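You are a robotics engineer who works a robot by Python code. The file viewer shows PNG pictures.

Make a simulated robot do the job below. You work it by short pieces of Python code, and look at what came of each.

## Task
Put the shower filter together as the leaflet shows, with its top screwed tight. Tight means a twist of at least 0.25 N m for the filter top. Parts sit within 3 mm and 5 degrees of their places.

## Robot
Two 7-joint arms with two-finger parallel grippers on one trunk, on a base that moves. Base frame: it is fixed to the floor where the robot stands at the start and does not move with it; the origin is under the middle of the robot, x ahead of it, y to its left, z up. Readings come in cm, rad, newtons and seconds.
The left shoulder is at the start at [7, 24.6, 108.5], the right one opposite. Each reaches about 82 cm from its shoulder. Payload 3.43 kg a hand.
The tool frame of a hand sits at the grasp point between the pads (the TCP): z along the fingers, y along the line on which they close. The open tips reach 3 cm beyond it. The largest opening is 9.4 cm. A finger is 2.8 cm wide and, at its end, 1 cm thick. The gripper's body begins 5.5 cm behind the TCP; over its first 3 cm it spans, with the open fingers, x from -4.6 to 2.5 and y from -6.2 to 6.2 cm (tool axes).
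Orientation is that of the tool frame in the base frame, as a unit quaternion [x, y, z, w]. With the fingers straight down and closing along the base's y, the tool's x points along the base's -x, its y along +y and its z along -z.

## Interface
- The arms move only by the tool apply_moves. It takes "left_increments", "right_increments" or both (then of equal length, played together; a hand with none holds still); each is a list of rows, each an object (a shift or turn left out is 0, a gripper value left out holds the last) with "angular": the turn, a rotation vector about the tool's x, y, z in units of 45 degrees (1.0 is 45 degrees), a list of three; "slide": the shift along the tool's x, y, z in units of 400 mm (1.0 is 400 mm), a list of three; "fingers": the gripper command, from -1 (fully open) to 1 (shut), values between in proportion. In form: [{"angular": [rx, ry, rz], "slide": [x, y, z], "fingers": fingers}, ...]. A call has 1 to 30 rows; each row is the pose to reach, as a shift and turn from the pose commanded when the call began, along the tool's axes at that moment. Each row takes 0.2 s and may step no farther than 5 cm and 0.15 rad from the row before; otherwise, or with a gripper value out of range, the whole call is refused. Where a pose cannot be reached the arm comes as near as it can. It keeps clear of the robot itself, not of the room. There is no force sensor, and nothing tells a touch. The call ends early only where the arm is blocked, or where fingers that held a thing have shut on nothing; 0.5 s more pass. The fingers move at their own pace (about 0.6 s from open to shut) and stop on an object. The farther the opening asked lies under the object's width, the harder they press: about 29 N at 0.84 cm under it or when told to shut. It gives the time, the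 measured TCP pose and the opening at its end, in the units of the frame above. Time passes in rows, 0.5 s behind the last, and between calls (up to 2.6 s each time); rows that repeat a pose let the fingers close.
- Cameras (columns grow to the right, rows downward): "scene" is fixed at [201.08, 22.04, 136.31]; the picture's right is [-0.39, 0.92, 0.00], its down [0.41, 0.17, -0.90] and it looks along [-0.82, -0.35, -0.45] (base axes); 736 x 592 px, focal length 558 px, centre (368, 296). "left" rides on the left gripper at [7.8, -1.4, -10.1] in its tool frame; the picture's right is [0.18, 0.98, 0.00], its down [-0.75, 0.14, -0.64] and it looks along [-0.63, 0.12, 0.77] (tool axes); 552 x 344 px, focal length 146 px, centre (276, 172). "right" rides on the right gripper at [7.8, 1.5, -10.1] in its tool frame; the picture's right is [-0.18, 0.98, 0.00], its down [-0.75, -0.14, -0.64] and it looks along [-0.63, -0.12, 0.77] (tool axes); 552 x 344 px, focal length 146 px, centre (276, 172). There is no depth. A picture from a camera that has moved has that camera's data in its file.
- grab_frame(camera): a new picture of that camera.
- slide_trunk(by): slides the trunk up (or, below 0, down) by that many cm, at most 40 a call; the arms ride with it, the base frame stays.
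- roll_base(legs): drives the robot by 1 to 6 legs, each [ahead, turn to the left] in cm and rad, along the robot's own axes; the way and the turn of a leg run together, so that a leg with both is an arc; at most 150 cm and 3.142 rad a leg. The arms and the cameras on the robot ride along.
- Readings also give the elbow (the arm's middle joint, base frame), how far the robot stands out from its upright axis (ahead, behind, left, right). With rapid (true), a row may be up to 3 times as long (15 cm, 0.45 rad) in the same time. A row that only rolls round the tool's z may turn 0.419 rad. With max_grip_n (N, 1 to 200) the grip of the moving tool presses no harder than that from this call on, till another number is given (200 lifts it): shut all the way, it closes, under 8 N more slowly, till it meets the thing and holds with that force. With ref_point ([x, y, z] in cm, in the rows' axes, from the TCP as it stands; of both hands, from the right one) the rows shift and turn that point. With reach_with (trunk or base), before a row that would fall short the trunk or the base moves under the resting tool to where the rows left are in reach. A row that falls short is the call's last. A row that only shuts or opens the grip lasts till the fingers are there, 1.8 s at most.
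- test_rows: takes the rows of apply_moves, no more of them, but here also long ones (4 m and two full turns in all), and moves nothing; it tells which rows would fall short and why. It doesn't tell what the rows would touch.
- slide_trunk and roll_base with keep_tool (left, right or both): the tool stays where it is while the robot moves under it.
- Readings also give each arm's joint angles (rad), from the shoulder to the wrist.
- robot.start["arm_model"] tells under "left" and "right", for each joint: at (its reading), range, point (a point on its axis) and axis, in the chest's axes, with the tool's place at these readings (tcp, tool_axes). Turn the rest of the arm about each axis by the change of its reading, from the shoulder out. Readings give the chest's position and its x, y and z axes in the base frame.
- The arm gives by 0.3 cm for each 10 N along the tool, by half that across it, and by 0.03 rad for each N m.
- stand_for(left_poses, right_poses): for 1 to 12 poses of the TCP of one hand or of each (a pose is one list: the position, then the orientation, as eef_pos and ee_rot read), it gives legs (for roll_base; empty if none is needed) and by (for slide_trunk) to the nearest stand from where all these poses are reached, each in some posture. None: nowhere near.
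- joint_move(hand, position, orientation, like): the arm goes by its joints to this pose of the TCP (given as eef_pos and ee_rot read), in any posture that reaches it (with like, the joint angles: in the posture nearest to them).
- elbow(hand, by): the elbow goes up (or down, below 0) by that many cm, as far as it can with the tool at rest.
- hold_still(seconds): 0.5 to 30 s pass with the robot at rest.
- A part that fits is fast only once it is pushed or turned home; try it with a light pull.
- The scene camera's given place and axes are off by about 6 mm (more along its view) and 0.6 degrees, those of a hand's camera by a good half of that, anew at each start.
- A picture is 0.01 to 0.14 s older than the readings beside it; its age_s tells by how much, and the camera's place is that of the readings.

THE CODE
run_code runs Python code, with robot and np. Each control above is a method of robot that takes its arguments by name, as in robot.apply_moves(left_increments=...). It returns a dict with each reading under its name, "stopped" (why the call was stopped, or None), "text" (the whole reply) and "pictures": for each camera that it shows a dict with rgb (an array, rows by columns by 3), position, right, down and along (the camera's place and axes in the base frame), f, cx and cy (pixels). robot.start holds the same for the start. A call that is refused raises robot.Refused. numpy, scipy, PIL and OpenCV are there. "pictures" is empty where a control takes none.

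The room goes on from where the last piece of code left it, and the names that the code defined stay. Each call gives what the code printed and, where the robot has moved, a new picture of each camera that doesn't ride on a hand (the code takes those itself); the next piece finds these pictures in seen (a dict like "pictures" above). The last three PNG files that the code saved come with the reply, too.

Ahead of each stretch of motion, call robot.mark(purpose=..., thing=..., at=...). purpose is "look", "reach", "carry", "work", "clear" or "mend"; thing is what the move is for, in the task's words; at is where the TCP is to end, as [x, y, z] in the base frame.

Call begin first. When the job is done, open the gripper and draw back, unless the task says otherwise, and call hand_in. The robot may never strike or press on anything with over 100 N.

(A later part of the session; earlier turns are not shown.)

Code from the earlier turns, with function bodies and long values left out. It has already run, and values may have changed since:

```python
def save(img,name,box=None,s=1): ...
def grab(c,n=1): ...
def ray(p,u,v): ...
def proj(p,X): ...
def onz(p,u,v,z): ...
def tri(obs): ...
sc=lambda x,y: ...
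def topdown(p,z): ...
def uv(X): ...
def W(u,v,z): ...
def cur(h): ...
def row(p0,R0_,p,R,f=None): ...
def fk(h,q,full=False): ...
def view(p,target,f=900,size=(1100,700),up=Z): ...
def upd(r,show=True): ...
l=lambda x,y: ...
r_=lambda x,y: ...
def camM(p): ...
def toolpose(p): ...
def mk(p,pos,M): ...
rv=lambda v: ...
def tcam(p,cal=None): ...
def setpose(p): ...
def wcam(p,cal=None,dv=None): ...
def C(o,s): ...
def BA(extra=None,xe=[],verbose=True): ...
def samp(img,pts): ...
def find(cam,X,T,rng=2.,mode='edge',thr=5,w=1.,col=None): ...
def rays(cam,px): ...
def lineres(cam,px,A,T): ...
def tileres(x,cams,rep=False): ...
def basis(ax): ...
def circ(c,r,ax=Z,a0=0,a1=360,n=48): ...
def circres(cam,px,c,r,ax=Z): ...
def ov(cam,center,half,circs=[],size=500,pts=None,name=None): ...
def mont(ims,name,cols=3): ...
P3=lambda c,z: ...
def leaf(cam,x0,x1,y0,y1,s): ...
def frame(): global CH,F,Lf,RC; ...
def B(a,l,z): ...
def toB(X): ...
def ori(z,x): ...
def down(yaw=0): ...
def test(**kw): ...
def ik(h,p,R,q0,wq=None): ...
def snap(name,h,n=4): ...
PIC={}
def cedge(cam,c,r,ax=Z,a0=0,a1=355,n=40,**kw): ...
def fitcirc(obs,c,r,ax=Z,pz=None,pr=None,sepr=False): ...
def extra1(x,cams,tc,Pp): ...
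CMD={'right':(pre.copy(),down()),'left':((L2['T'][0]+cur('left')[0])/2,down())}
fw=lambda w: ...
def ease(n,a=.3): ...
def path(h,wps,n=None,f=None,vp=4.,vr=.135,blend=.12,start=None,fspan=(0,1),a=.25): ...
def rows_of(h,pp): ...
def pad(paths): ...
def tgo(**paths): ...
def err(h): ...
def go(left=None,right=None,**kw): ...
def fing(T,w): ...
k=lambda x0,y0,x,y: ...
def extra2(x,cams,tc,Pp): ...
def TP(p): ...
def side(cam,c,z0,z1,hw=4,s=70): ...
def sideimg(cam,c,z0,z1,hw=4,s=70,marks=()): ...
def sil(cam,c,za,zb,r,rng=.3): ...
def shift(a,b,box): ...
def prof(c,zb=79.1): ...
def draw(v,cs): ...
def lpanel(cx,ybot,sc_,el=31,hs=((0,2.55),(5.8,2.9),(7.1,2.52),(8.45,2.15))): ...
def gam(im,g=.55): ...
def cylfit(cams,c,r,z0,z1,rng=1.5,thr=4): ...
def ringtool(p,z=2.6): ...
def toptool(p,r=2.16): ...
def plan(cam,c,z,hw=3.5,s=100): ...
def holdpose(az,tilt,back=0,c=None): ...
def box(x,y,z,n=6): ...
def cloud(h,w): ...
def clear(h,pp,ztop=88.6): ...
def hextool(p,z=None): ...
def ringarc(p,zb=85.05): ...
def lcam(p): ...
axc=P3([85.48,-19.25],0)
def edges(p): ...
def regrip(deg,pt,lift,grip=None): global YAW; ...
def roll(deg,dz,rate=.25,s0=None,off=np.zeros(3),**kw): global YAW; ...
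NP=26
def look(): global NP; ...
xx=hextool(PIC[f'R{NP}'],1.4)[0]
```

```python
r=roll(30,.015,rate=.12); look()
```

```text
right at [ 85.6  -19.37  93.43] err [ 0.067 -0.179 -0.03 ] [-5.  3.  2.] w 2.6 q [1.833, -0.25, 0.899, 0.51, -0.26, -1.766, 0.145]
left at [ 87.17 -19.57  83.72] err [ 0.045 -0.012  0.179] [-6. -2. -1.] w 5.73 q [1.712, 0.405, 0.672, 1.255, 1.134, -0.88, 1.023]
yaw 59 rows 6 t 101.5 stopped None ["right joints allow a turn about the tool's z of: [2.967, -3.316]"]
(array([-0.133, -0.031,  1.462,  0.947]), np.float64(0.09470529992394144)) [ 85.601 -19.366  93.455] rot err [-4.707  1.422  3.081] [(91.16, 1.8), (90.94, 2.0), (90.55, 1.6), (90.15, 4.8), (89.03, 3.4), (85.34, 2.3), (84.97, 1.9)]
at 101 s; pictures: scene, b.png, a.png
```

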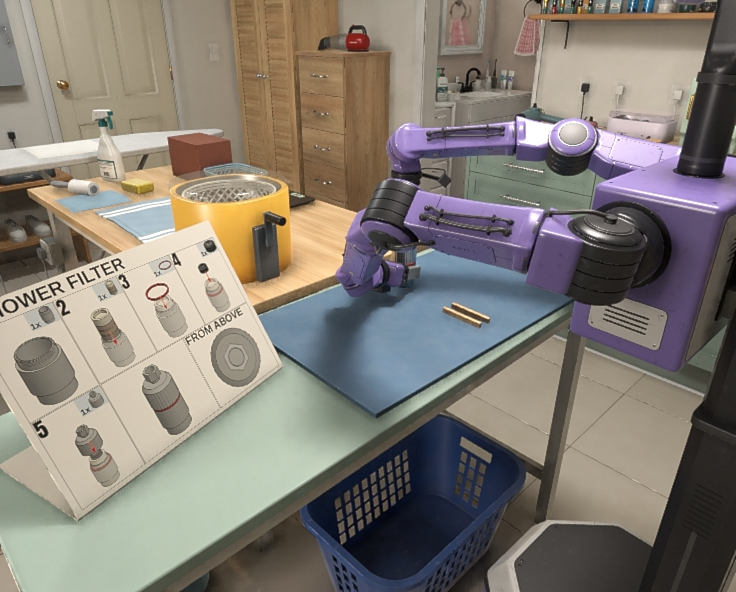

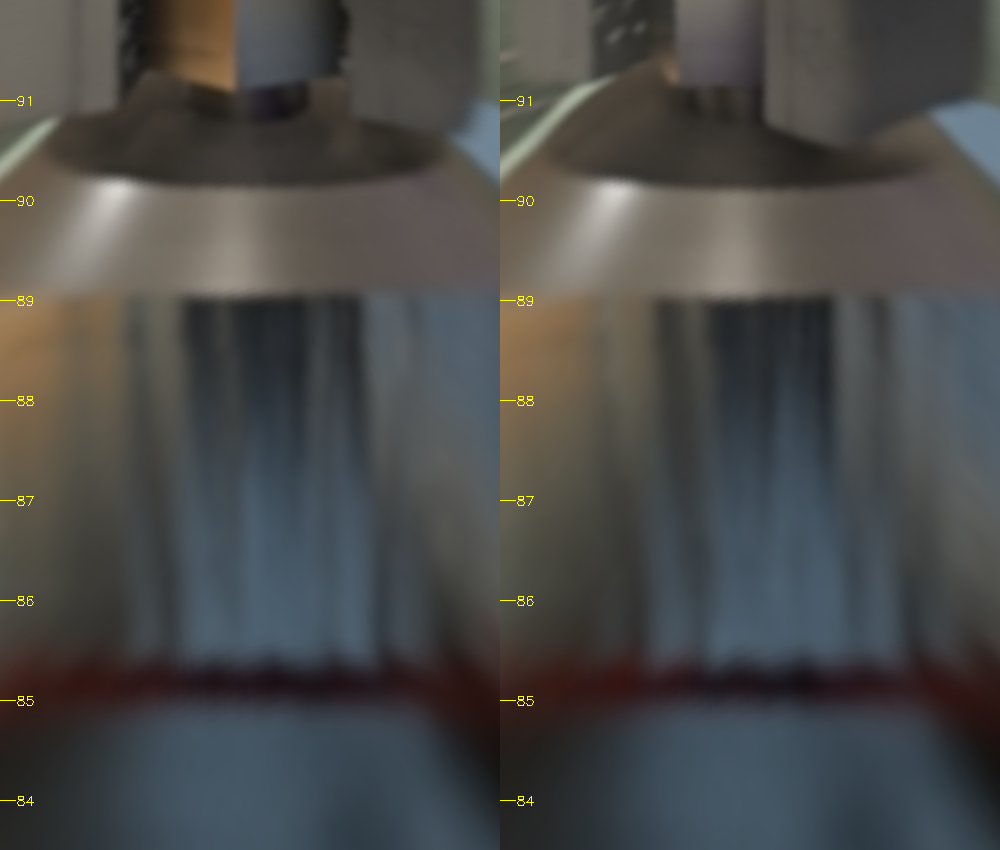

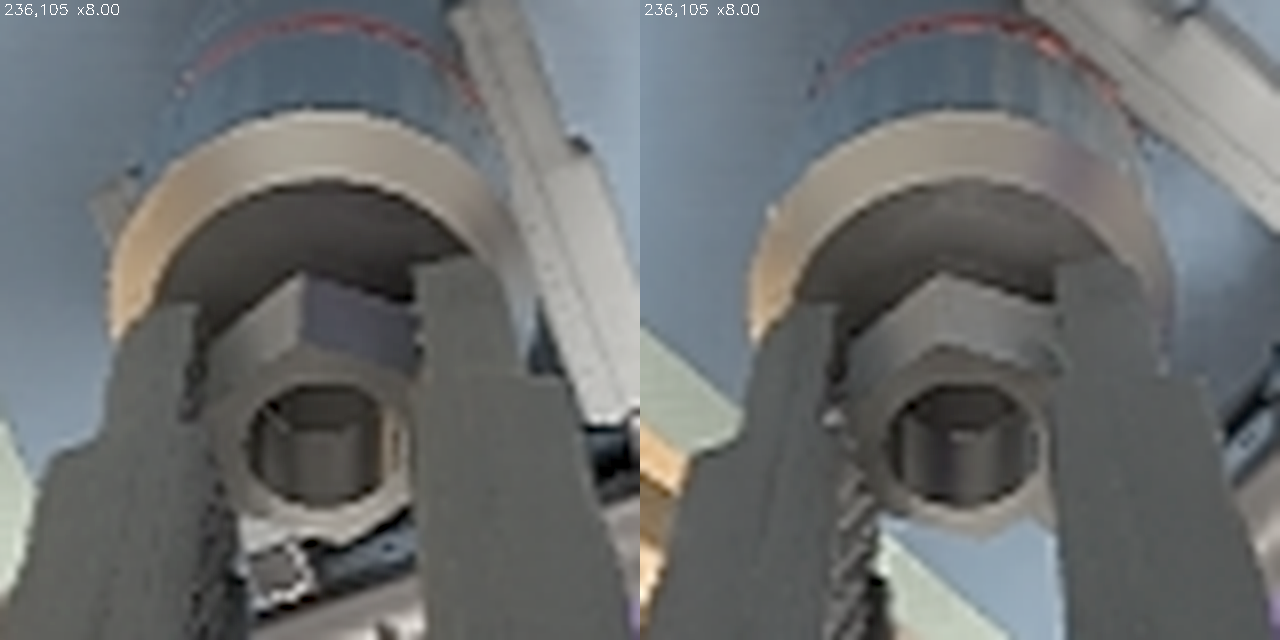

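```python
r=roll(60,.04,rate=.15); look()
```

```text
right at [ 85.49 -19.28  93.32] err [-0.043 -0.089 -0.1  ] [-4.  2. -5.] w 2.6 q [1.852, -0.264, 0.806, 0.515, -0.173, -1.74, 1.169]
left at [ 87.18 -19.55  83.72] err [0.055 0.008 0.179] [-8.  1. -4.] w 5.73 q [1.709, 0.405, 0.675, 1.251, 1.134, -0.881, 1.018]
yaw -1 rows 9 t 104.2 stopped None ["right joints allow a turn about the tool's z of: [1.92, -4.363]"]
(array([-0.131, -0.041,  1.462,  0.934]), np.float64(0.043382102931782844)) [ 85.458 -19.215  93.329] rot err [-4.196  2.231 -5.052] [(90.61, 3.2), (90.11, 4.8), (89.0, 3.5), (85.32, 2.3), (84.97, 1.9)]
at 104 s; pictures: scene, b.png, a.png
```

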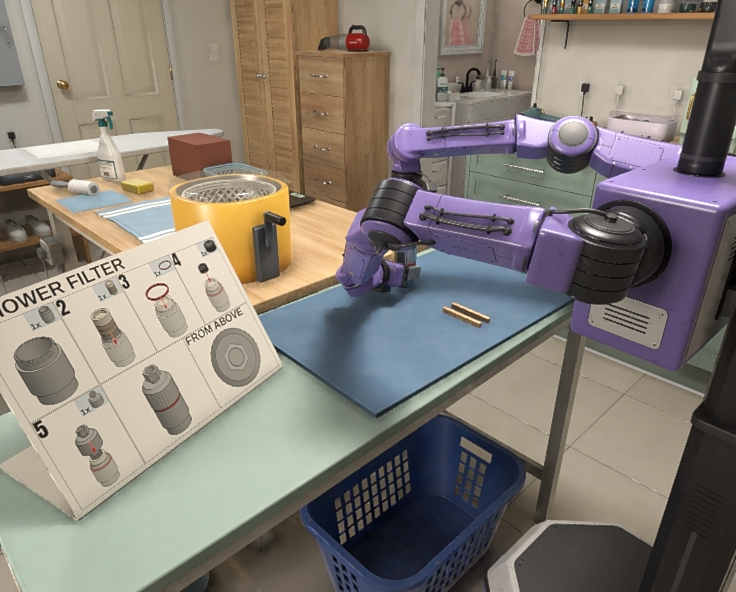

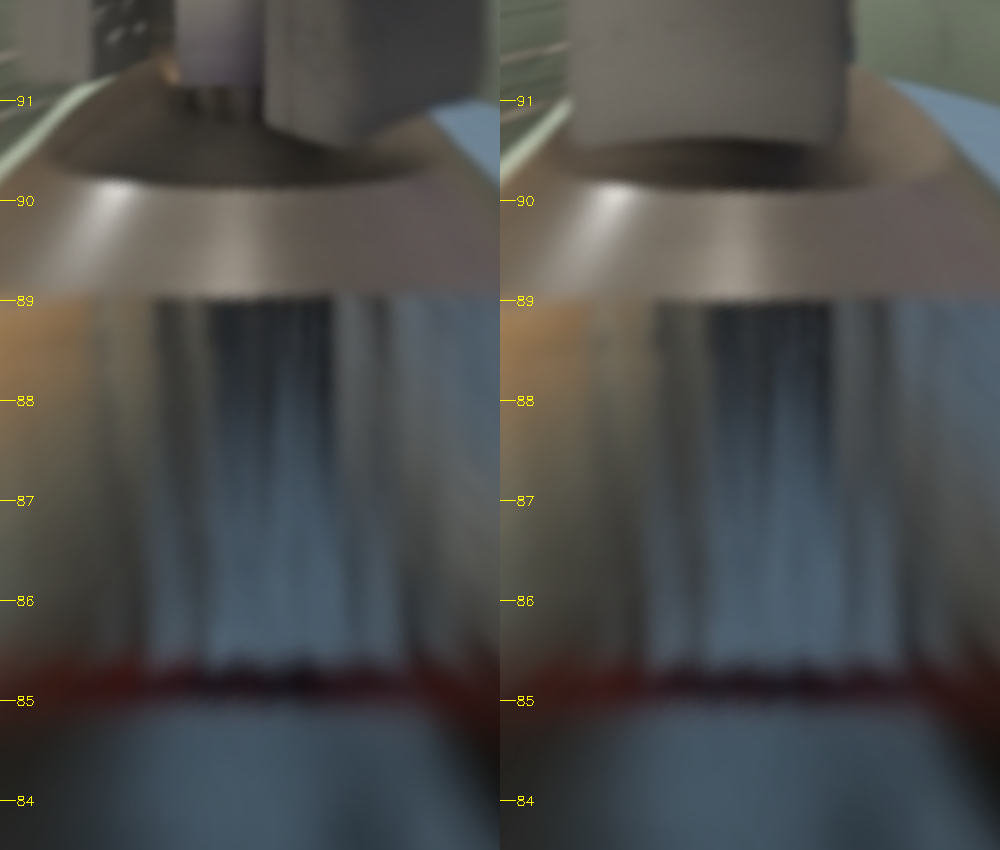

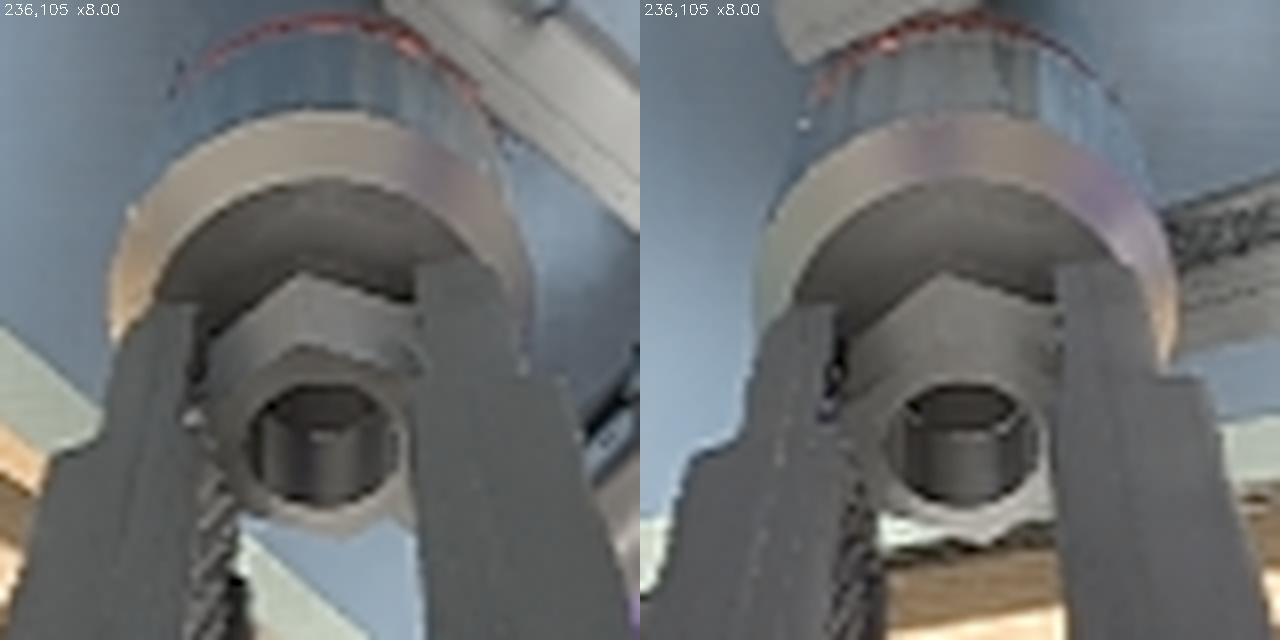

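```python
r=roll(60,.1,rate=.15,off=np.array([-.08,0,0])); look()
```

```text
right at [ 85.46 -19.23  93.28] err [-0.119  0.026 -0.04 ] [-2. -0. -6.] w 2.6 q [1.892, -0.3, 0.628, 0.525, 0.005, -1.696, 2.161]
left at [ 87.2  -19.57  83.72] err [ 0.075 -0.012  0.179] [-5.  3. -1.] w 5.73 q [1.705, 0.407, 0.675, 1.25, 1.136, -0.883, 1.019]
yaw -61 rows 9 t 106.5 stopped None ["right joints allow a turn about the tool's z of: [0.873, -5.411]"]
(array([-0.126, -0.026,  1.462,  0.948]), np.float64(0.052953086591622955)) [ 85.431 -19.225  93.3  ] rot err [-4.164  1.129 -5.449] [(91.07, 2.2), (90.62, 1.7), (90.09, 4.7), (88.97, 3.4), (85.3, 2.2), (84.96, 1.8)]
at 106 s; pictures: scene, b.png, a.png
```

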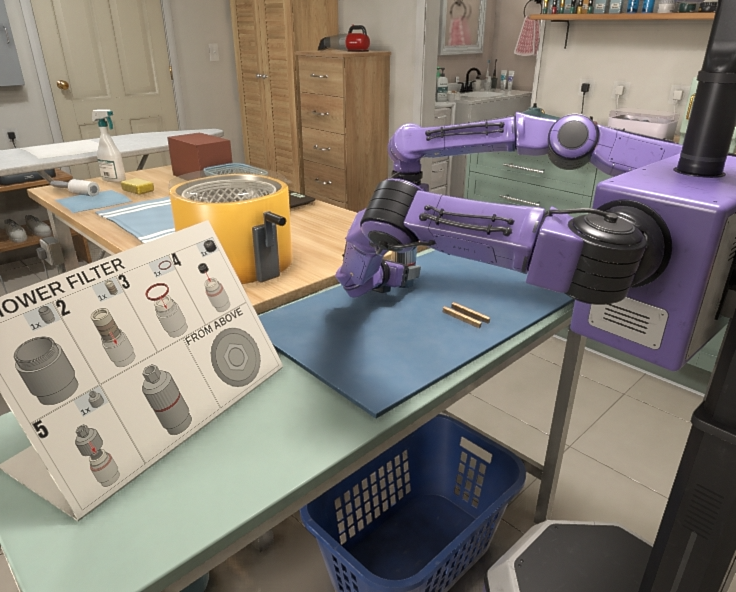

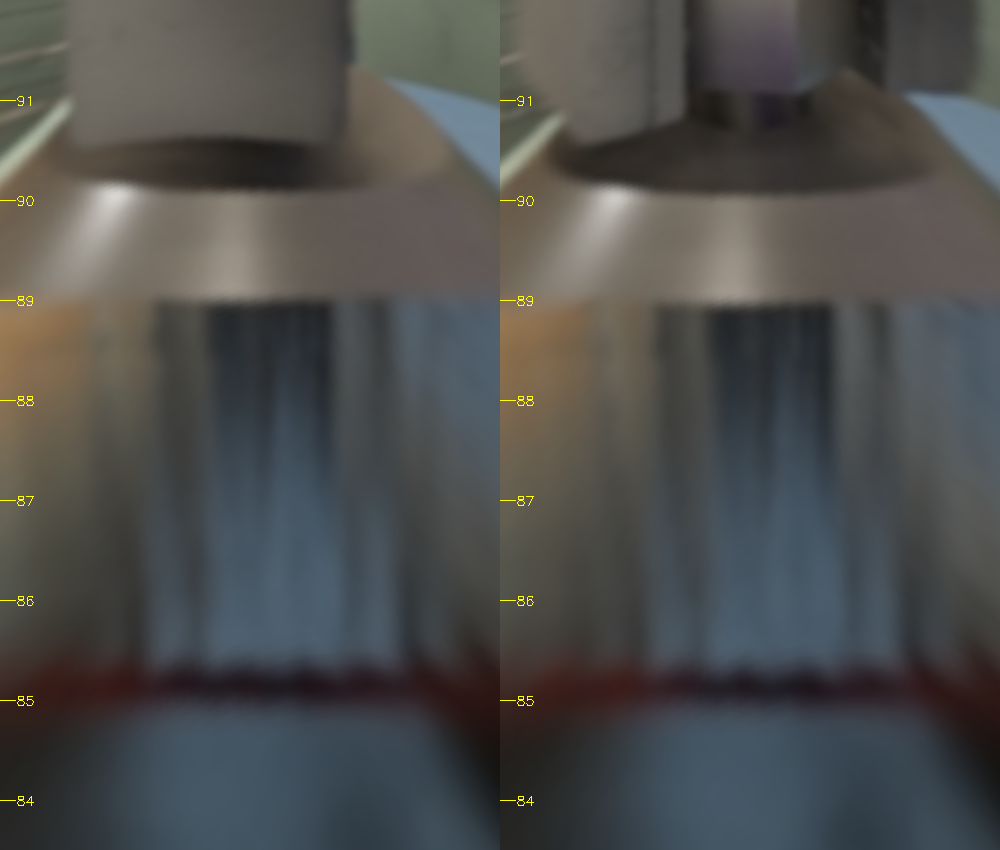

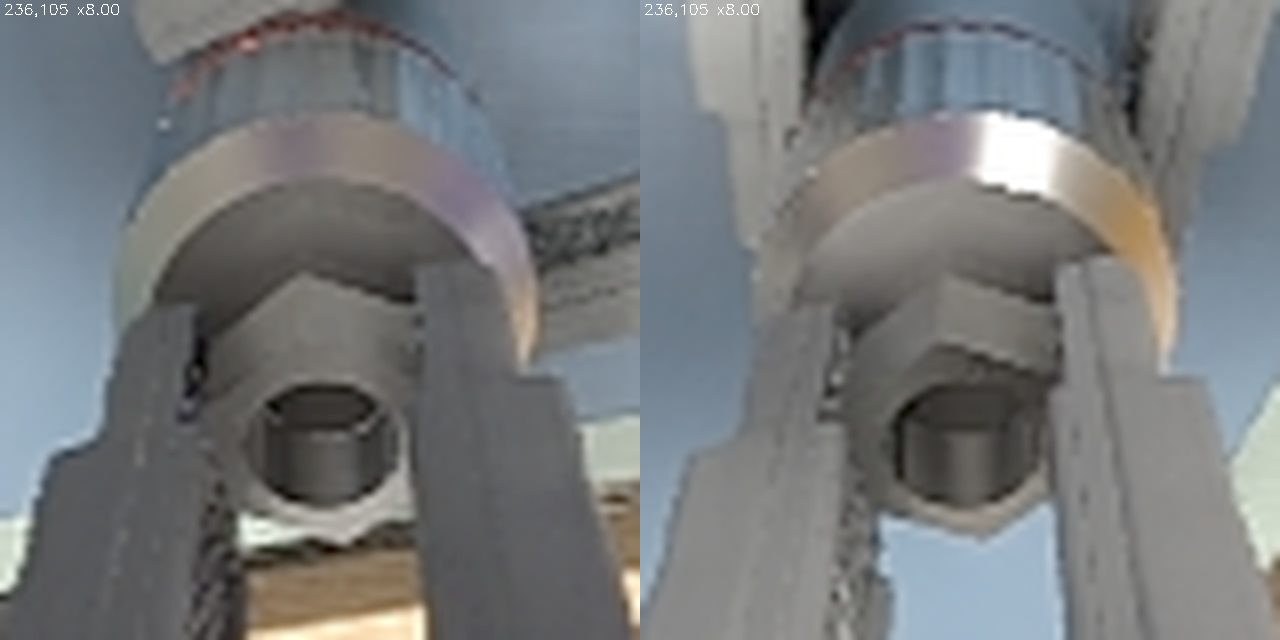

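```python
r=roll(38,.03,rate=.12,off=np.array([-.08,0,0])); look()
```

```text
right at [ 85.51 -19.3   93.27] err [-0.057  0.007 -0.02 ] [1. 4. 2.] w 2.6 q [1.892, -0.337, 0.522, 0.489, 0.12, -1.71, 2.794]
left at [ 87.28 -19.58  83.61] err [ 0.155 -0.022  0.069] [5. 7. 2.] w 5.73 q [1.703, 0.407, 0.677, 1.248, 1.14, -0.888, 1.028]
yaw -99 rows 7 t 108.3 stopped None ["right joints allow a turn about the tool's z of: [0.175, -6.109]"]
(array([-0.123, -0.011,  1.462,  0.953]), np.float64(0.10259964612209171)) [ 85.549 -19.253  93.31 ] rot err [1.086 4.113 1.698] [(91.07, 1.9), (90.07, 4.4), (88.94, 3.4), (85.27, 2.2), (84.96, 1.8)]
at 108 s; pictures: scene, b.png, a.png
```

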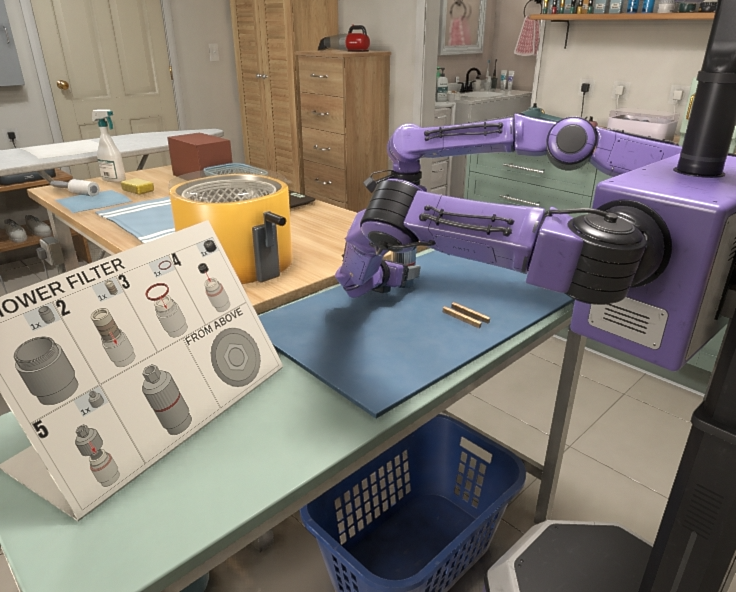

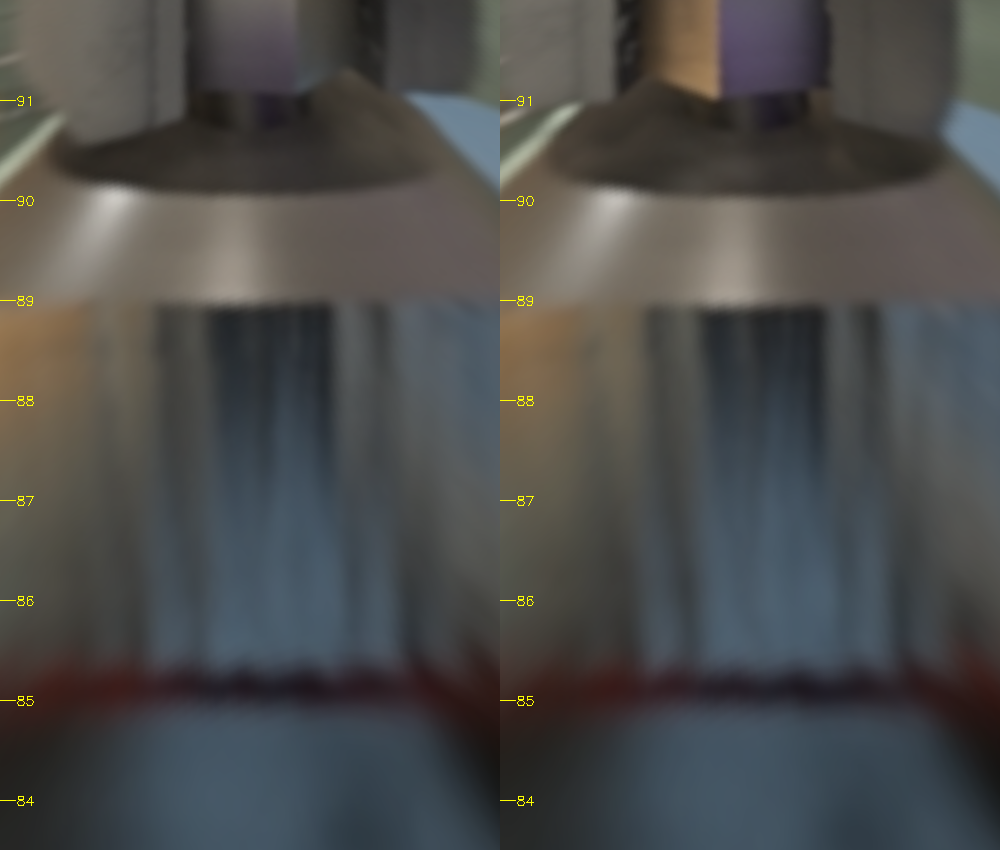

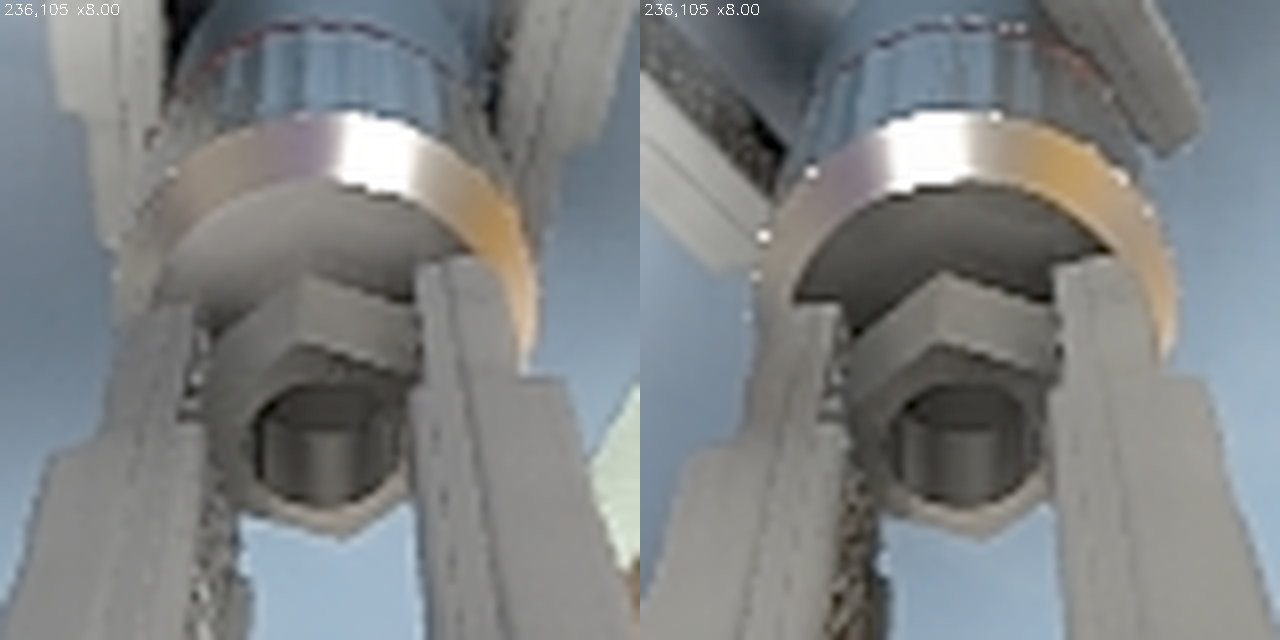

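```python
r=regrip(300,np.array([85.52,-19.24,93.42]),.04); look()
xx=hextool(PIC[f'R{NP}'],1.4)[0]; print(xx)
if np.abs(xx[:2]).max()<.3:
    r=roll(80,.1,s0=[xx[0]*.8,xx[1]*.8,0],rate=.2); look()
```

```text
at [ 85.66 -19.2   93.36] err [ 0.14  0.04 -0.06] [ 1.  1. -1.] w 4.38 q [1.731, -0.204, 1.255, 0.499, -0.59, -1.881, -2.232] yaw 201 None 112.5
(array([-0.092,  0.076,  1.462,  0.939]), np.float64(0.037852737077609784)) [ 85.626 -19.245  93.363] rot err [3.541 0.308 0.56 ] [(91.59, 1.2), (91.22, 2.0), (90.08, 2.6), (88.95, 3.3), (85.27, 2.1), (84.96, 1.9)]
[-0.05   0.083  1.4    0.933]
right at [ 85.67 -19.25  93.31] err [ 0.214 -0.053 -0.01 ] [ 1. -8.  2.] w 2.57 q [1.784, -0.215, 1.077, 0.513, -0.426, -1.813, -0.888]
left at [ 87.17 -19.58  83.61] err [ 0.045 -0.022  0.069] [-3. -7. -1.] w 5.73 q [1.716, 0.401, 0.67, 1.253, 1.133, -0.878, 1.03]
yaw 121 rows 11 t 115.7 stopped None ["right joints allow a turn about the tool's z of: [4.014, -2.269]"]
(array([-0.036, -0.011,  1.462,  0.924]), np.float64(0.1362994664017687)) [ 85.731 -19.303  93.371] rot err [-1.005 -6.919  0.412] [(90.94, 1.9), (90.48, 1.8), (90.03, 4.5), (88.91, 3.3), (85.25, 1.9), (84.95, 1.8)]
at 116 s; pictures: scene, b.png, a.png
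```

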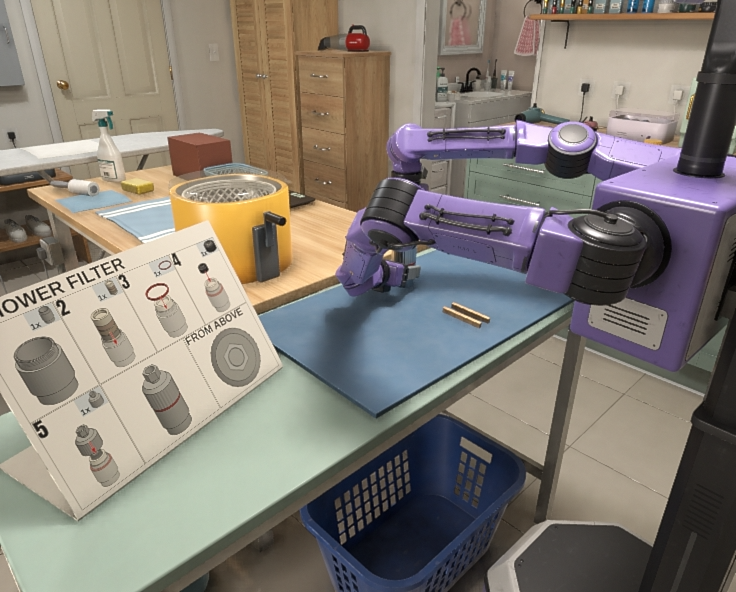

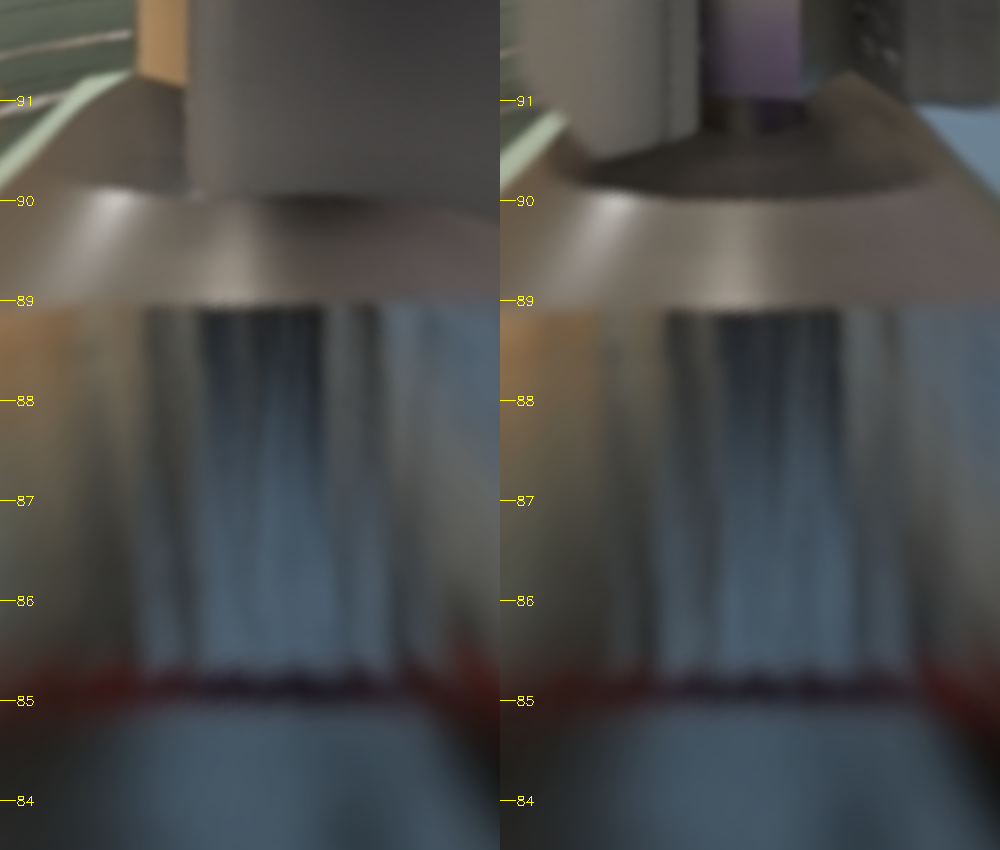

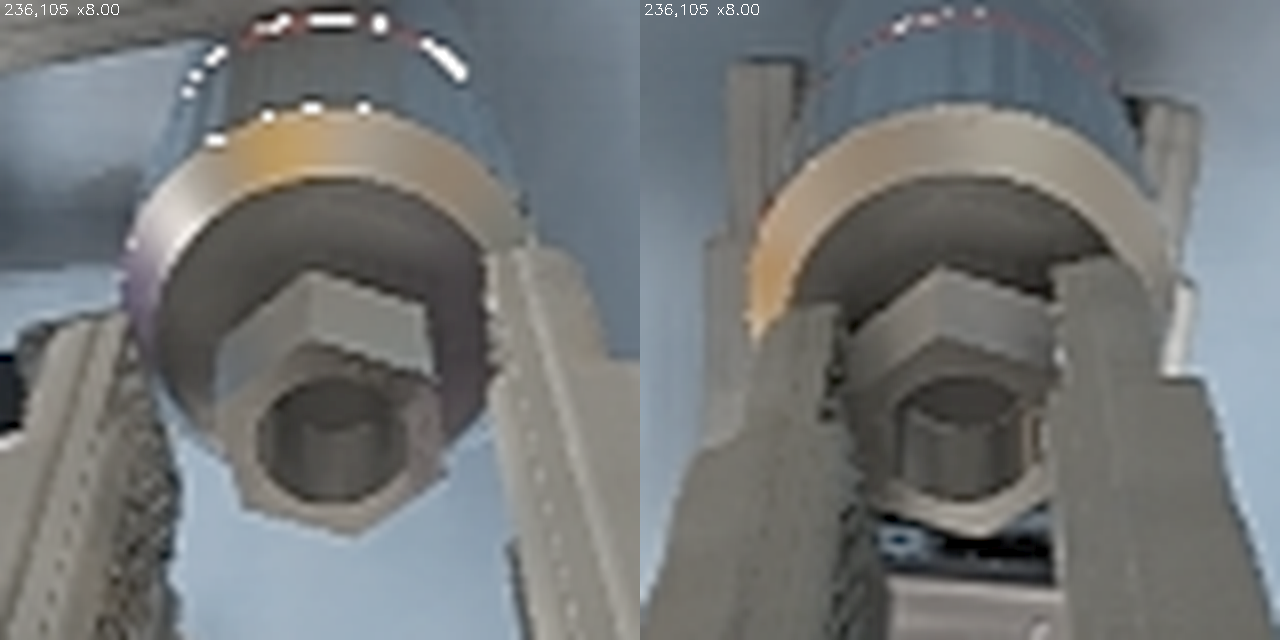

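```python
r=roll(80,.07,rate=.16); look()
mont([gam(sideimg(wcam(PIC[k_]),axc,77,90,4,60),.7) for k_ in ('R24','R33',f'R{NP}')],'c.png',3)
```

```text
right at [ 85.54 -19.29  93.41] err [ 0.084 -0.093  0.16 ] [-11.  -2.   3.] w 2.57 q [1.84, -0.229, 0.904, 0.552, -0.283, -1.735, 0.459]
left at [ 87.15 -19.48  83.51] err [ 0.025  0.078 -0.031] [-13.   1.  -8.] w 5.73 q [1.709, 0.403, 0.674, 1.251, 1.133, -0.878, 1.011]
yaw 41 rows 11 t 118.3 stopped None ["right joints allow a turn about the tool's z of: [2.618, -3.665]"]
(array([-0.035, -0.036,  1.462,  0.941]), np.float64(0.04274023463601289)) [ 85.594 -19.326  93.304] rot err [-10.266  -1.121   1.493] [(91.05, 2.5), (90.67, 1.7), (90.43, 1.7), (90.0, 4.6), (88.87, 3.5), (85.22, 1.9), (84.95, 1.7)]
at 118 s; pictures: scene, b.png, a.png, c.png
```

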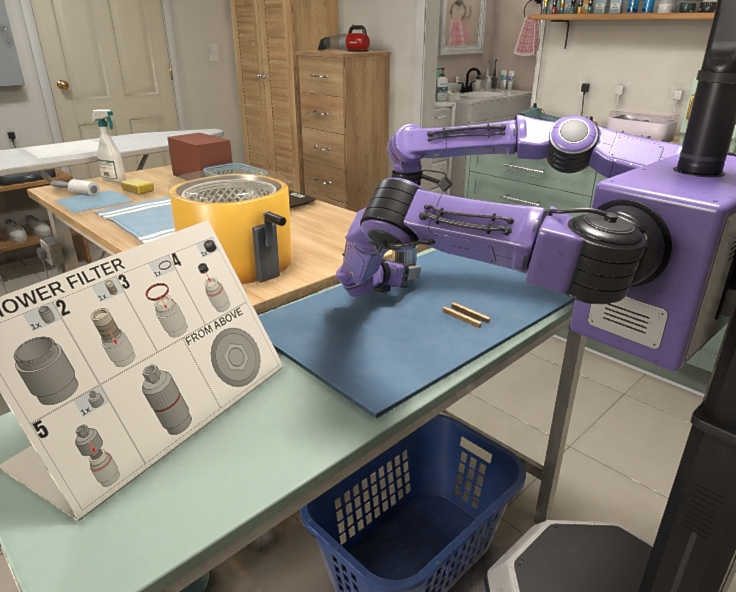

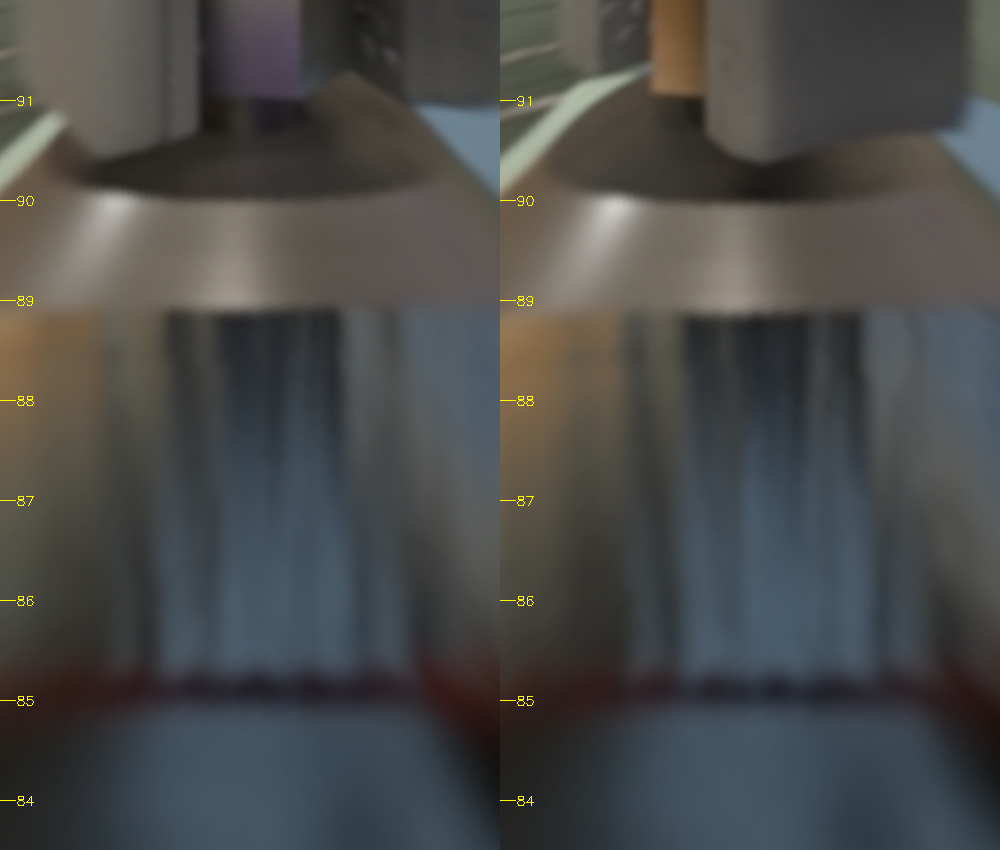

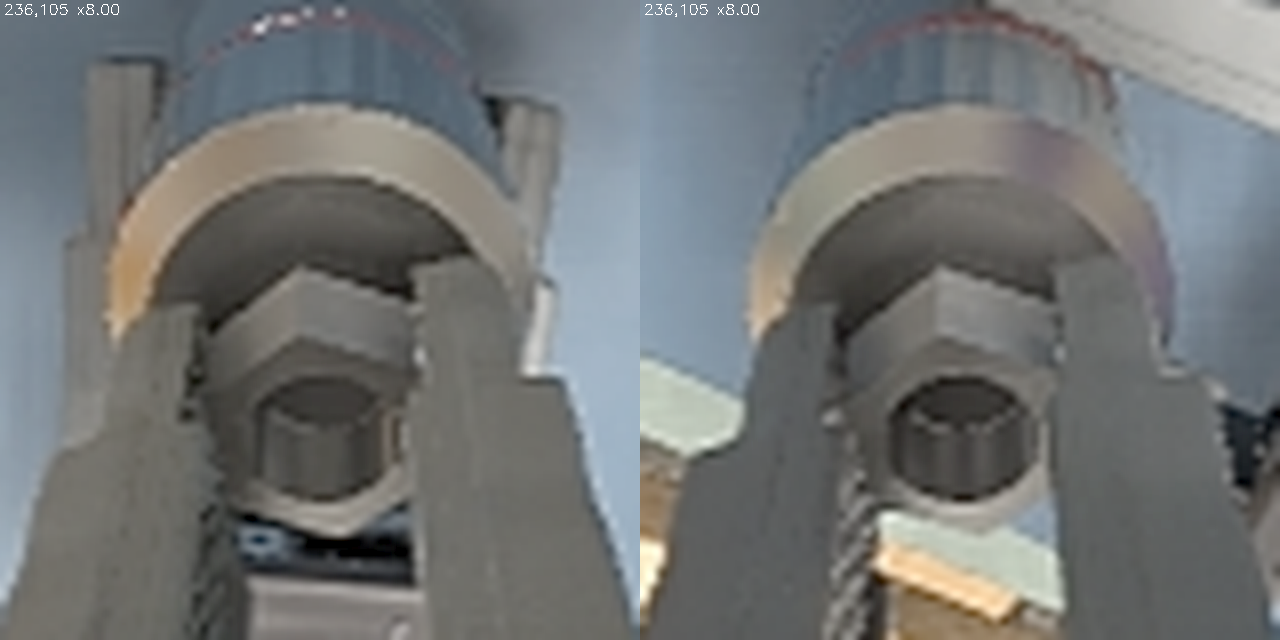

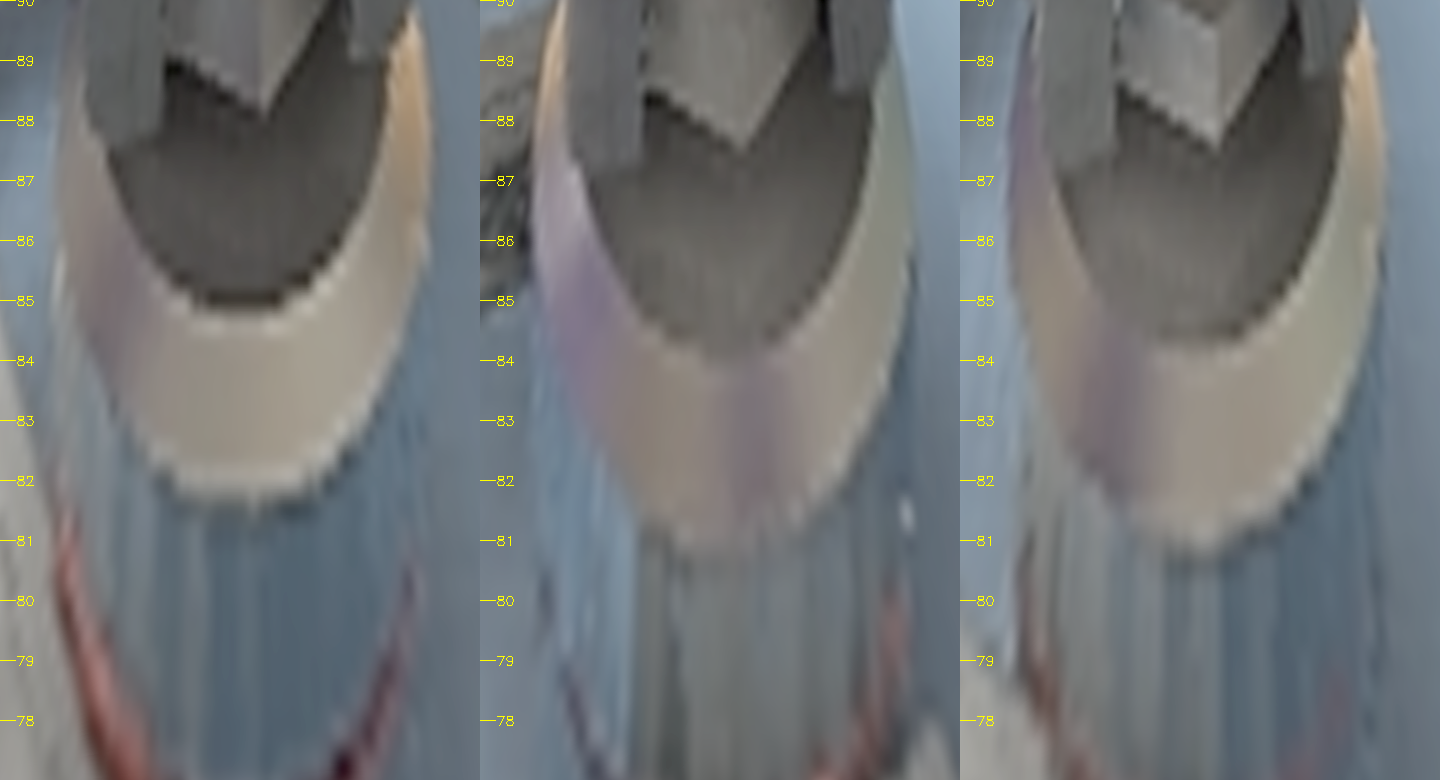

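```python
r=roll(35,.01,rate=.11); look()
```

```text
right at [ 85.47 -19.24  93.24] err [ 0.014 -0.043 -0.   ] [-2. -1.  9.] w 2.97 q [1.854, -0.262, 0.798, 0.524, -0.164, -1.735, 1.03]
left at [ 87.06 -19.53  83.61] err [-0.065  0.028  0.069] [  2.   3. -11.] w 5.73 q [1.703, 0.398, 0.674, 1.237, 1.133, -0.895, 1.035]
yaw 6 rows 7 t 120.1 stopped None ["right joints allow a turn about the tool's z of: [2.094, -4.189]"]
(array([-0.361, -0.056,  1.462,  0.945]), np.float64(4.4251935449324264e-10)) [ 85.506 -19.162  93.272] rot err [-0.076 -0.428  9.904] [(91.54, 0.8), (91.0, 2.0), (90.44, 3.1), (90.0, 4.5), (88.89, 3.7), (85.24, 2.0), (84.96, 1.7)]
at 120 s; pictures: scene, b.png, a.png
```

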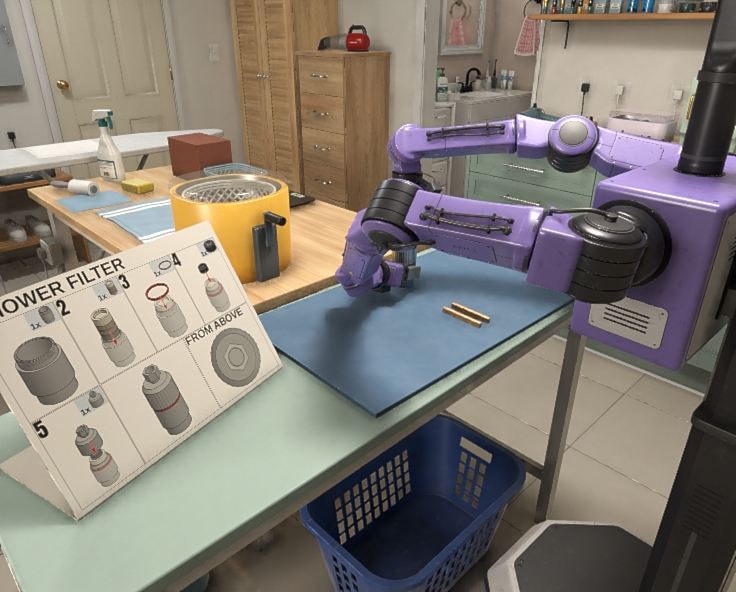

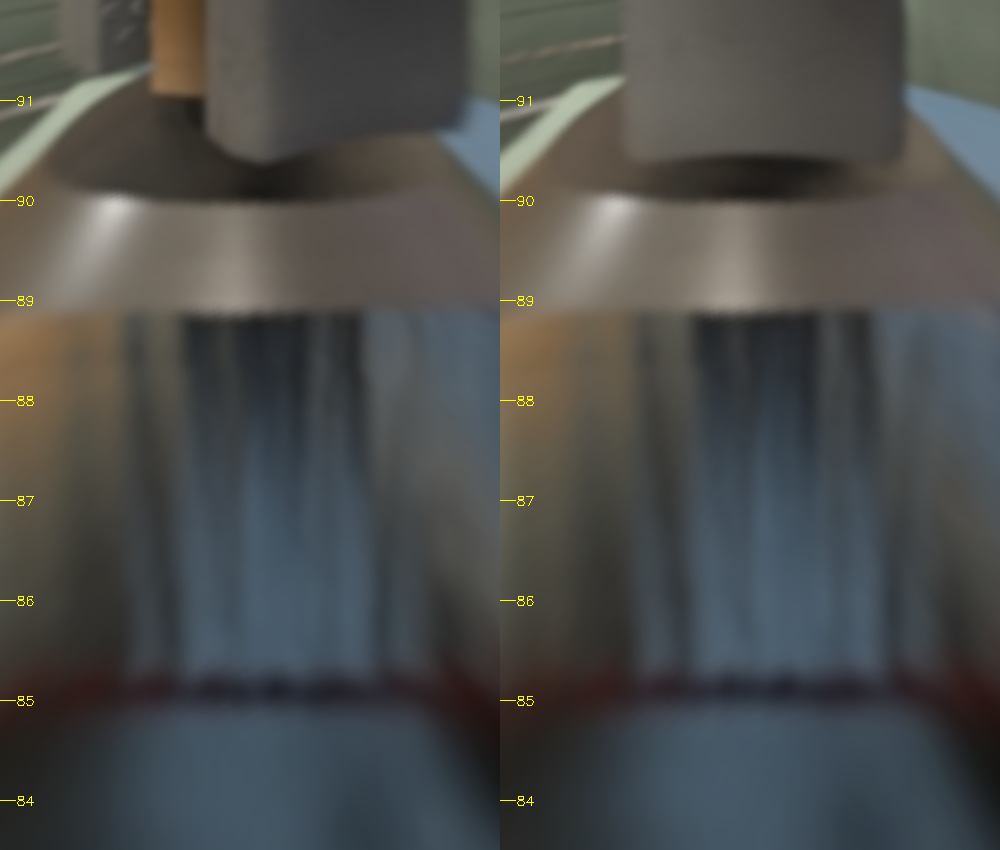

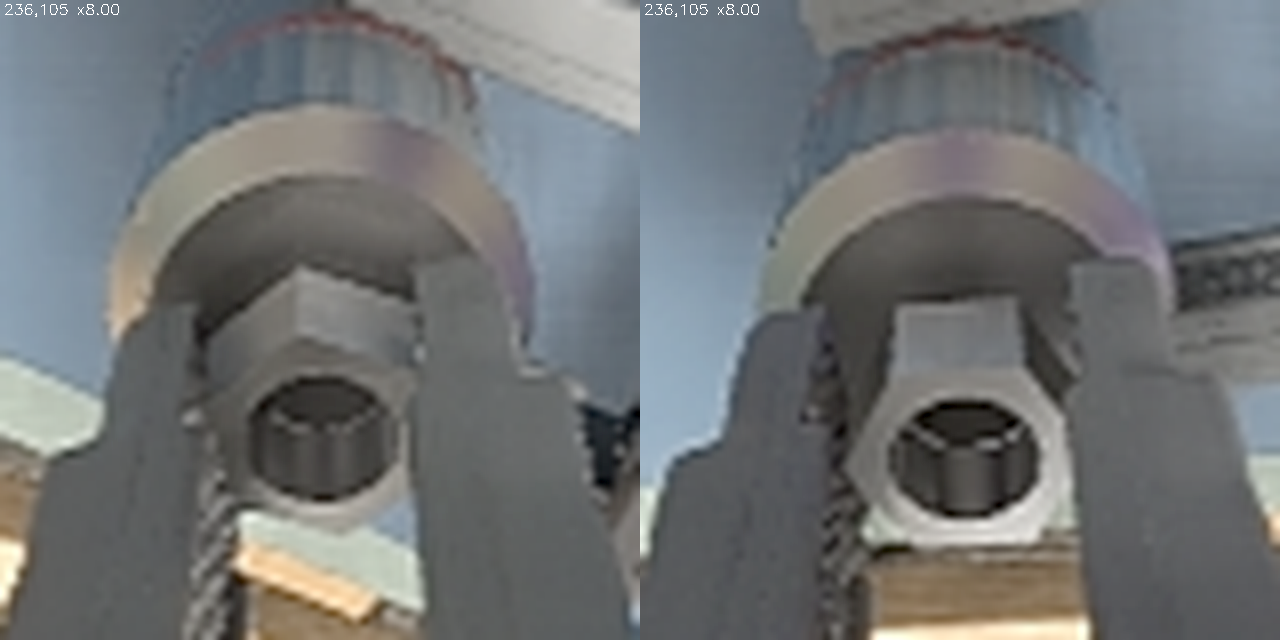

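```python
p0,Rr=CMD['right']; pl0,Rl=CMD['left']
RE=(B(55,-15,99),down(0))
pr_=[(p0,Rr,fw(6))]*3+path('right',[(P3(p0,100),Rr),RE],start=(p0,Rr,fw(6)),f=-1,vp=3)
zt_=Rl.apply([0,0,1]); LE=(pl0-zt_*11+[0,0,4],Rl)
pl_=[(pl0,Rl,1)]*5+[(pl0,Rl,-1)]*3+path('left',[(pl0-zt_*6,Rl),LE],start=(pl0,Rl,-1),vp=2.5)
t=tgo(left=pl_,right=pr_);print(t,clear('left',pl_[6:],92)[0],clear('right',pr_[5:],92)[0])
if t.startswith('every'):
    robot.mark(purpose='clear',thing='shower filter',at=list(RE[0]))
    go(left=pl_,right=pr_)
    RF=snap('RF','right');LF=snap('LF','left',8);SF=snap('SF','scene')
    mont([sideimg(wcam(c),axc,76,94,4.5,52) for c in (RF,LF,SF)],'a.png',3); save(LF['rgb'],'b.png',None,2.5); save(RF['rgb'],'c.png',None,2.5)
```

```text
every row is in reach [1.751 1.751 1.75  1.783 2.463 3.609 4.748 5.958 6.905 7.223] [ 2.539  4.33   4.825  4.675  4.697  5.851  7.786  9.659 10.841 11.234]
left at [ 97.75 -21.06  90.49] err [ 0.174  0.107 -0.083] [1. 0. 1.] w 9.39 q [1.998, 0.682, 0.522, 1.503, 1.014, -0.984, 1.152]
right at [72.4  -5.42 99.04] err [-0.017 -0.101  0.04 ] [1. 3. 1.] w 9.18 q [2.347, 0.374, 0.728, 1.491, -0.344, -1.491, 1.096]
rows 16 t 124.0 stopped None chest [108.28, 38.87, 108.55] ["left joints allow a turn about the tool's z of: [5.236, -1.92]", "right joints allow a turn about the tool's z of: [2.618, -5.061]"]
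at 124 s; pictures: scene, a.png, b.png, c.png
```

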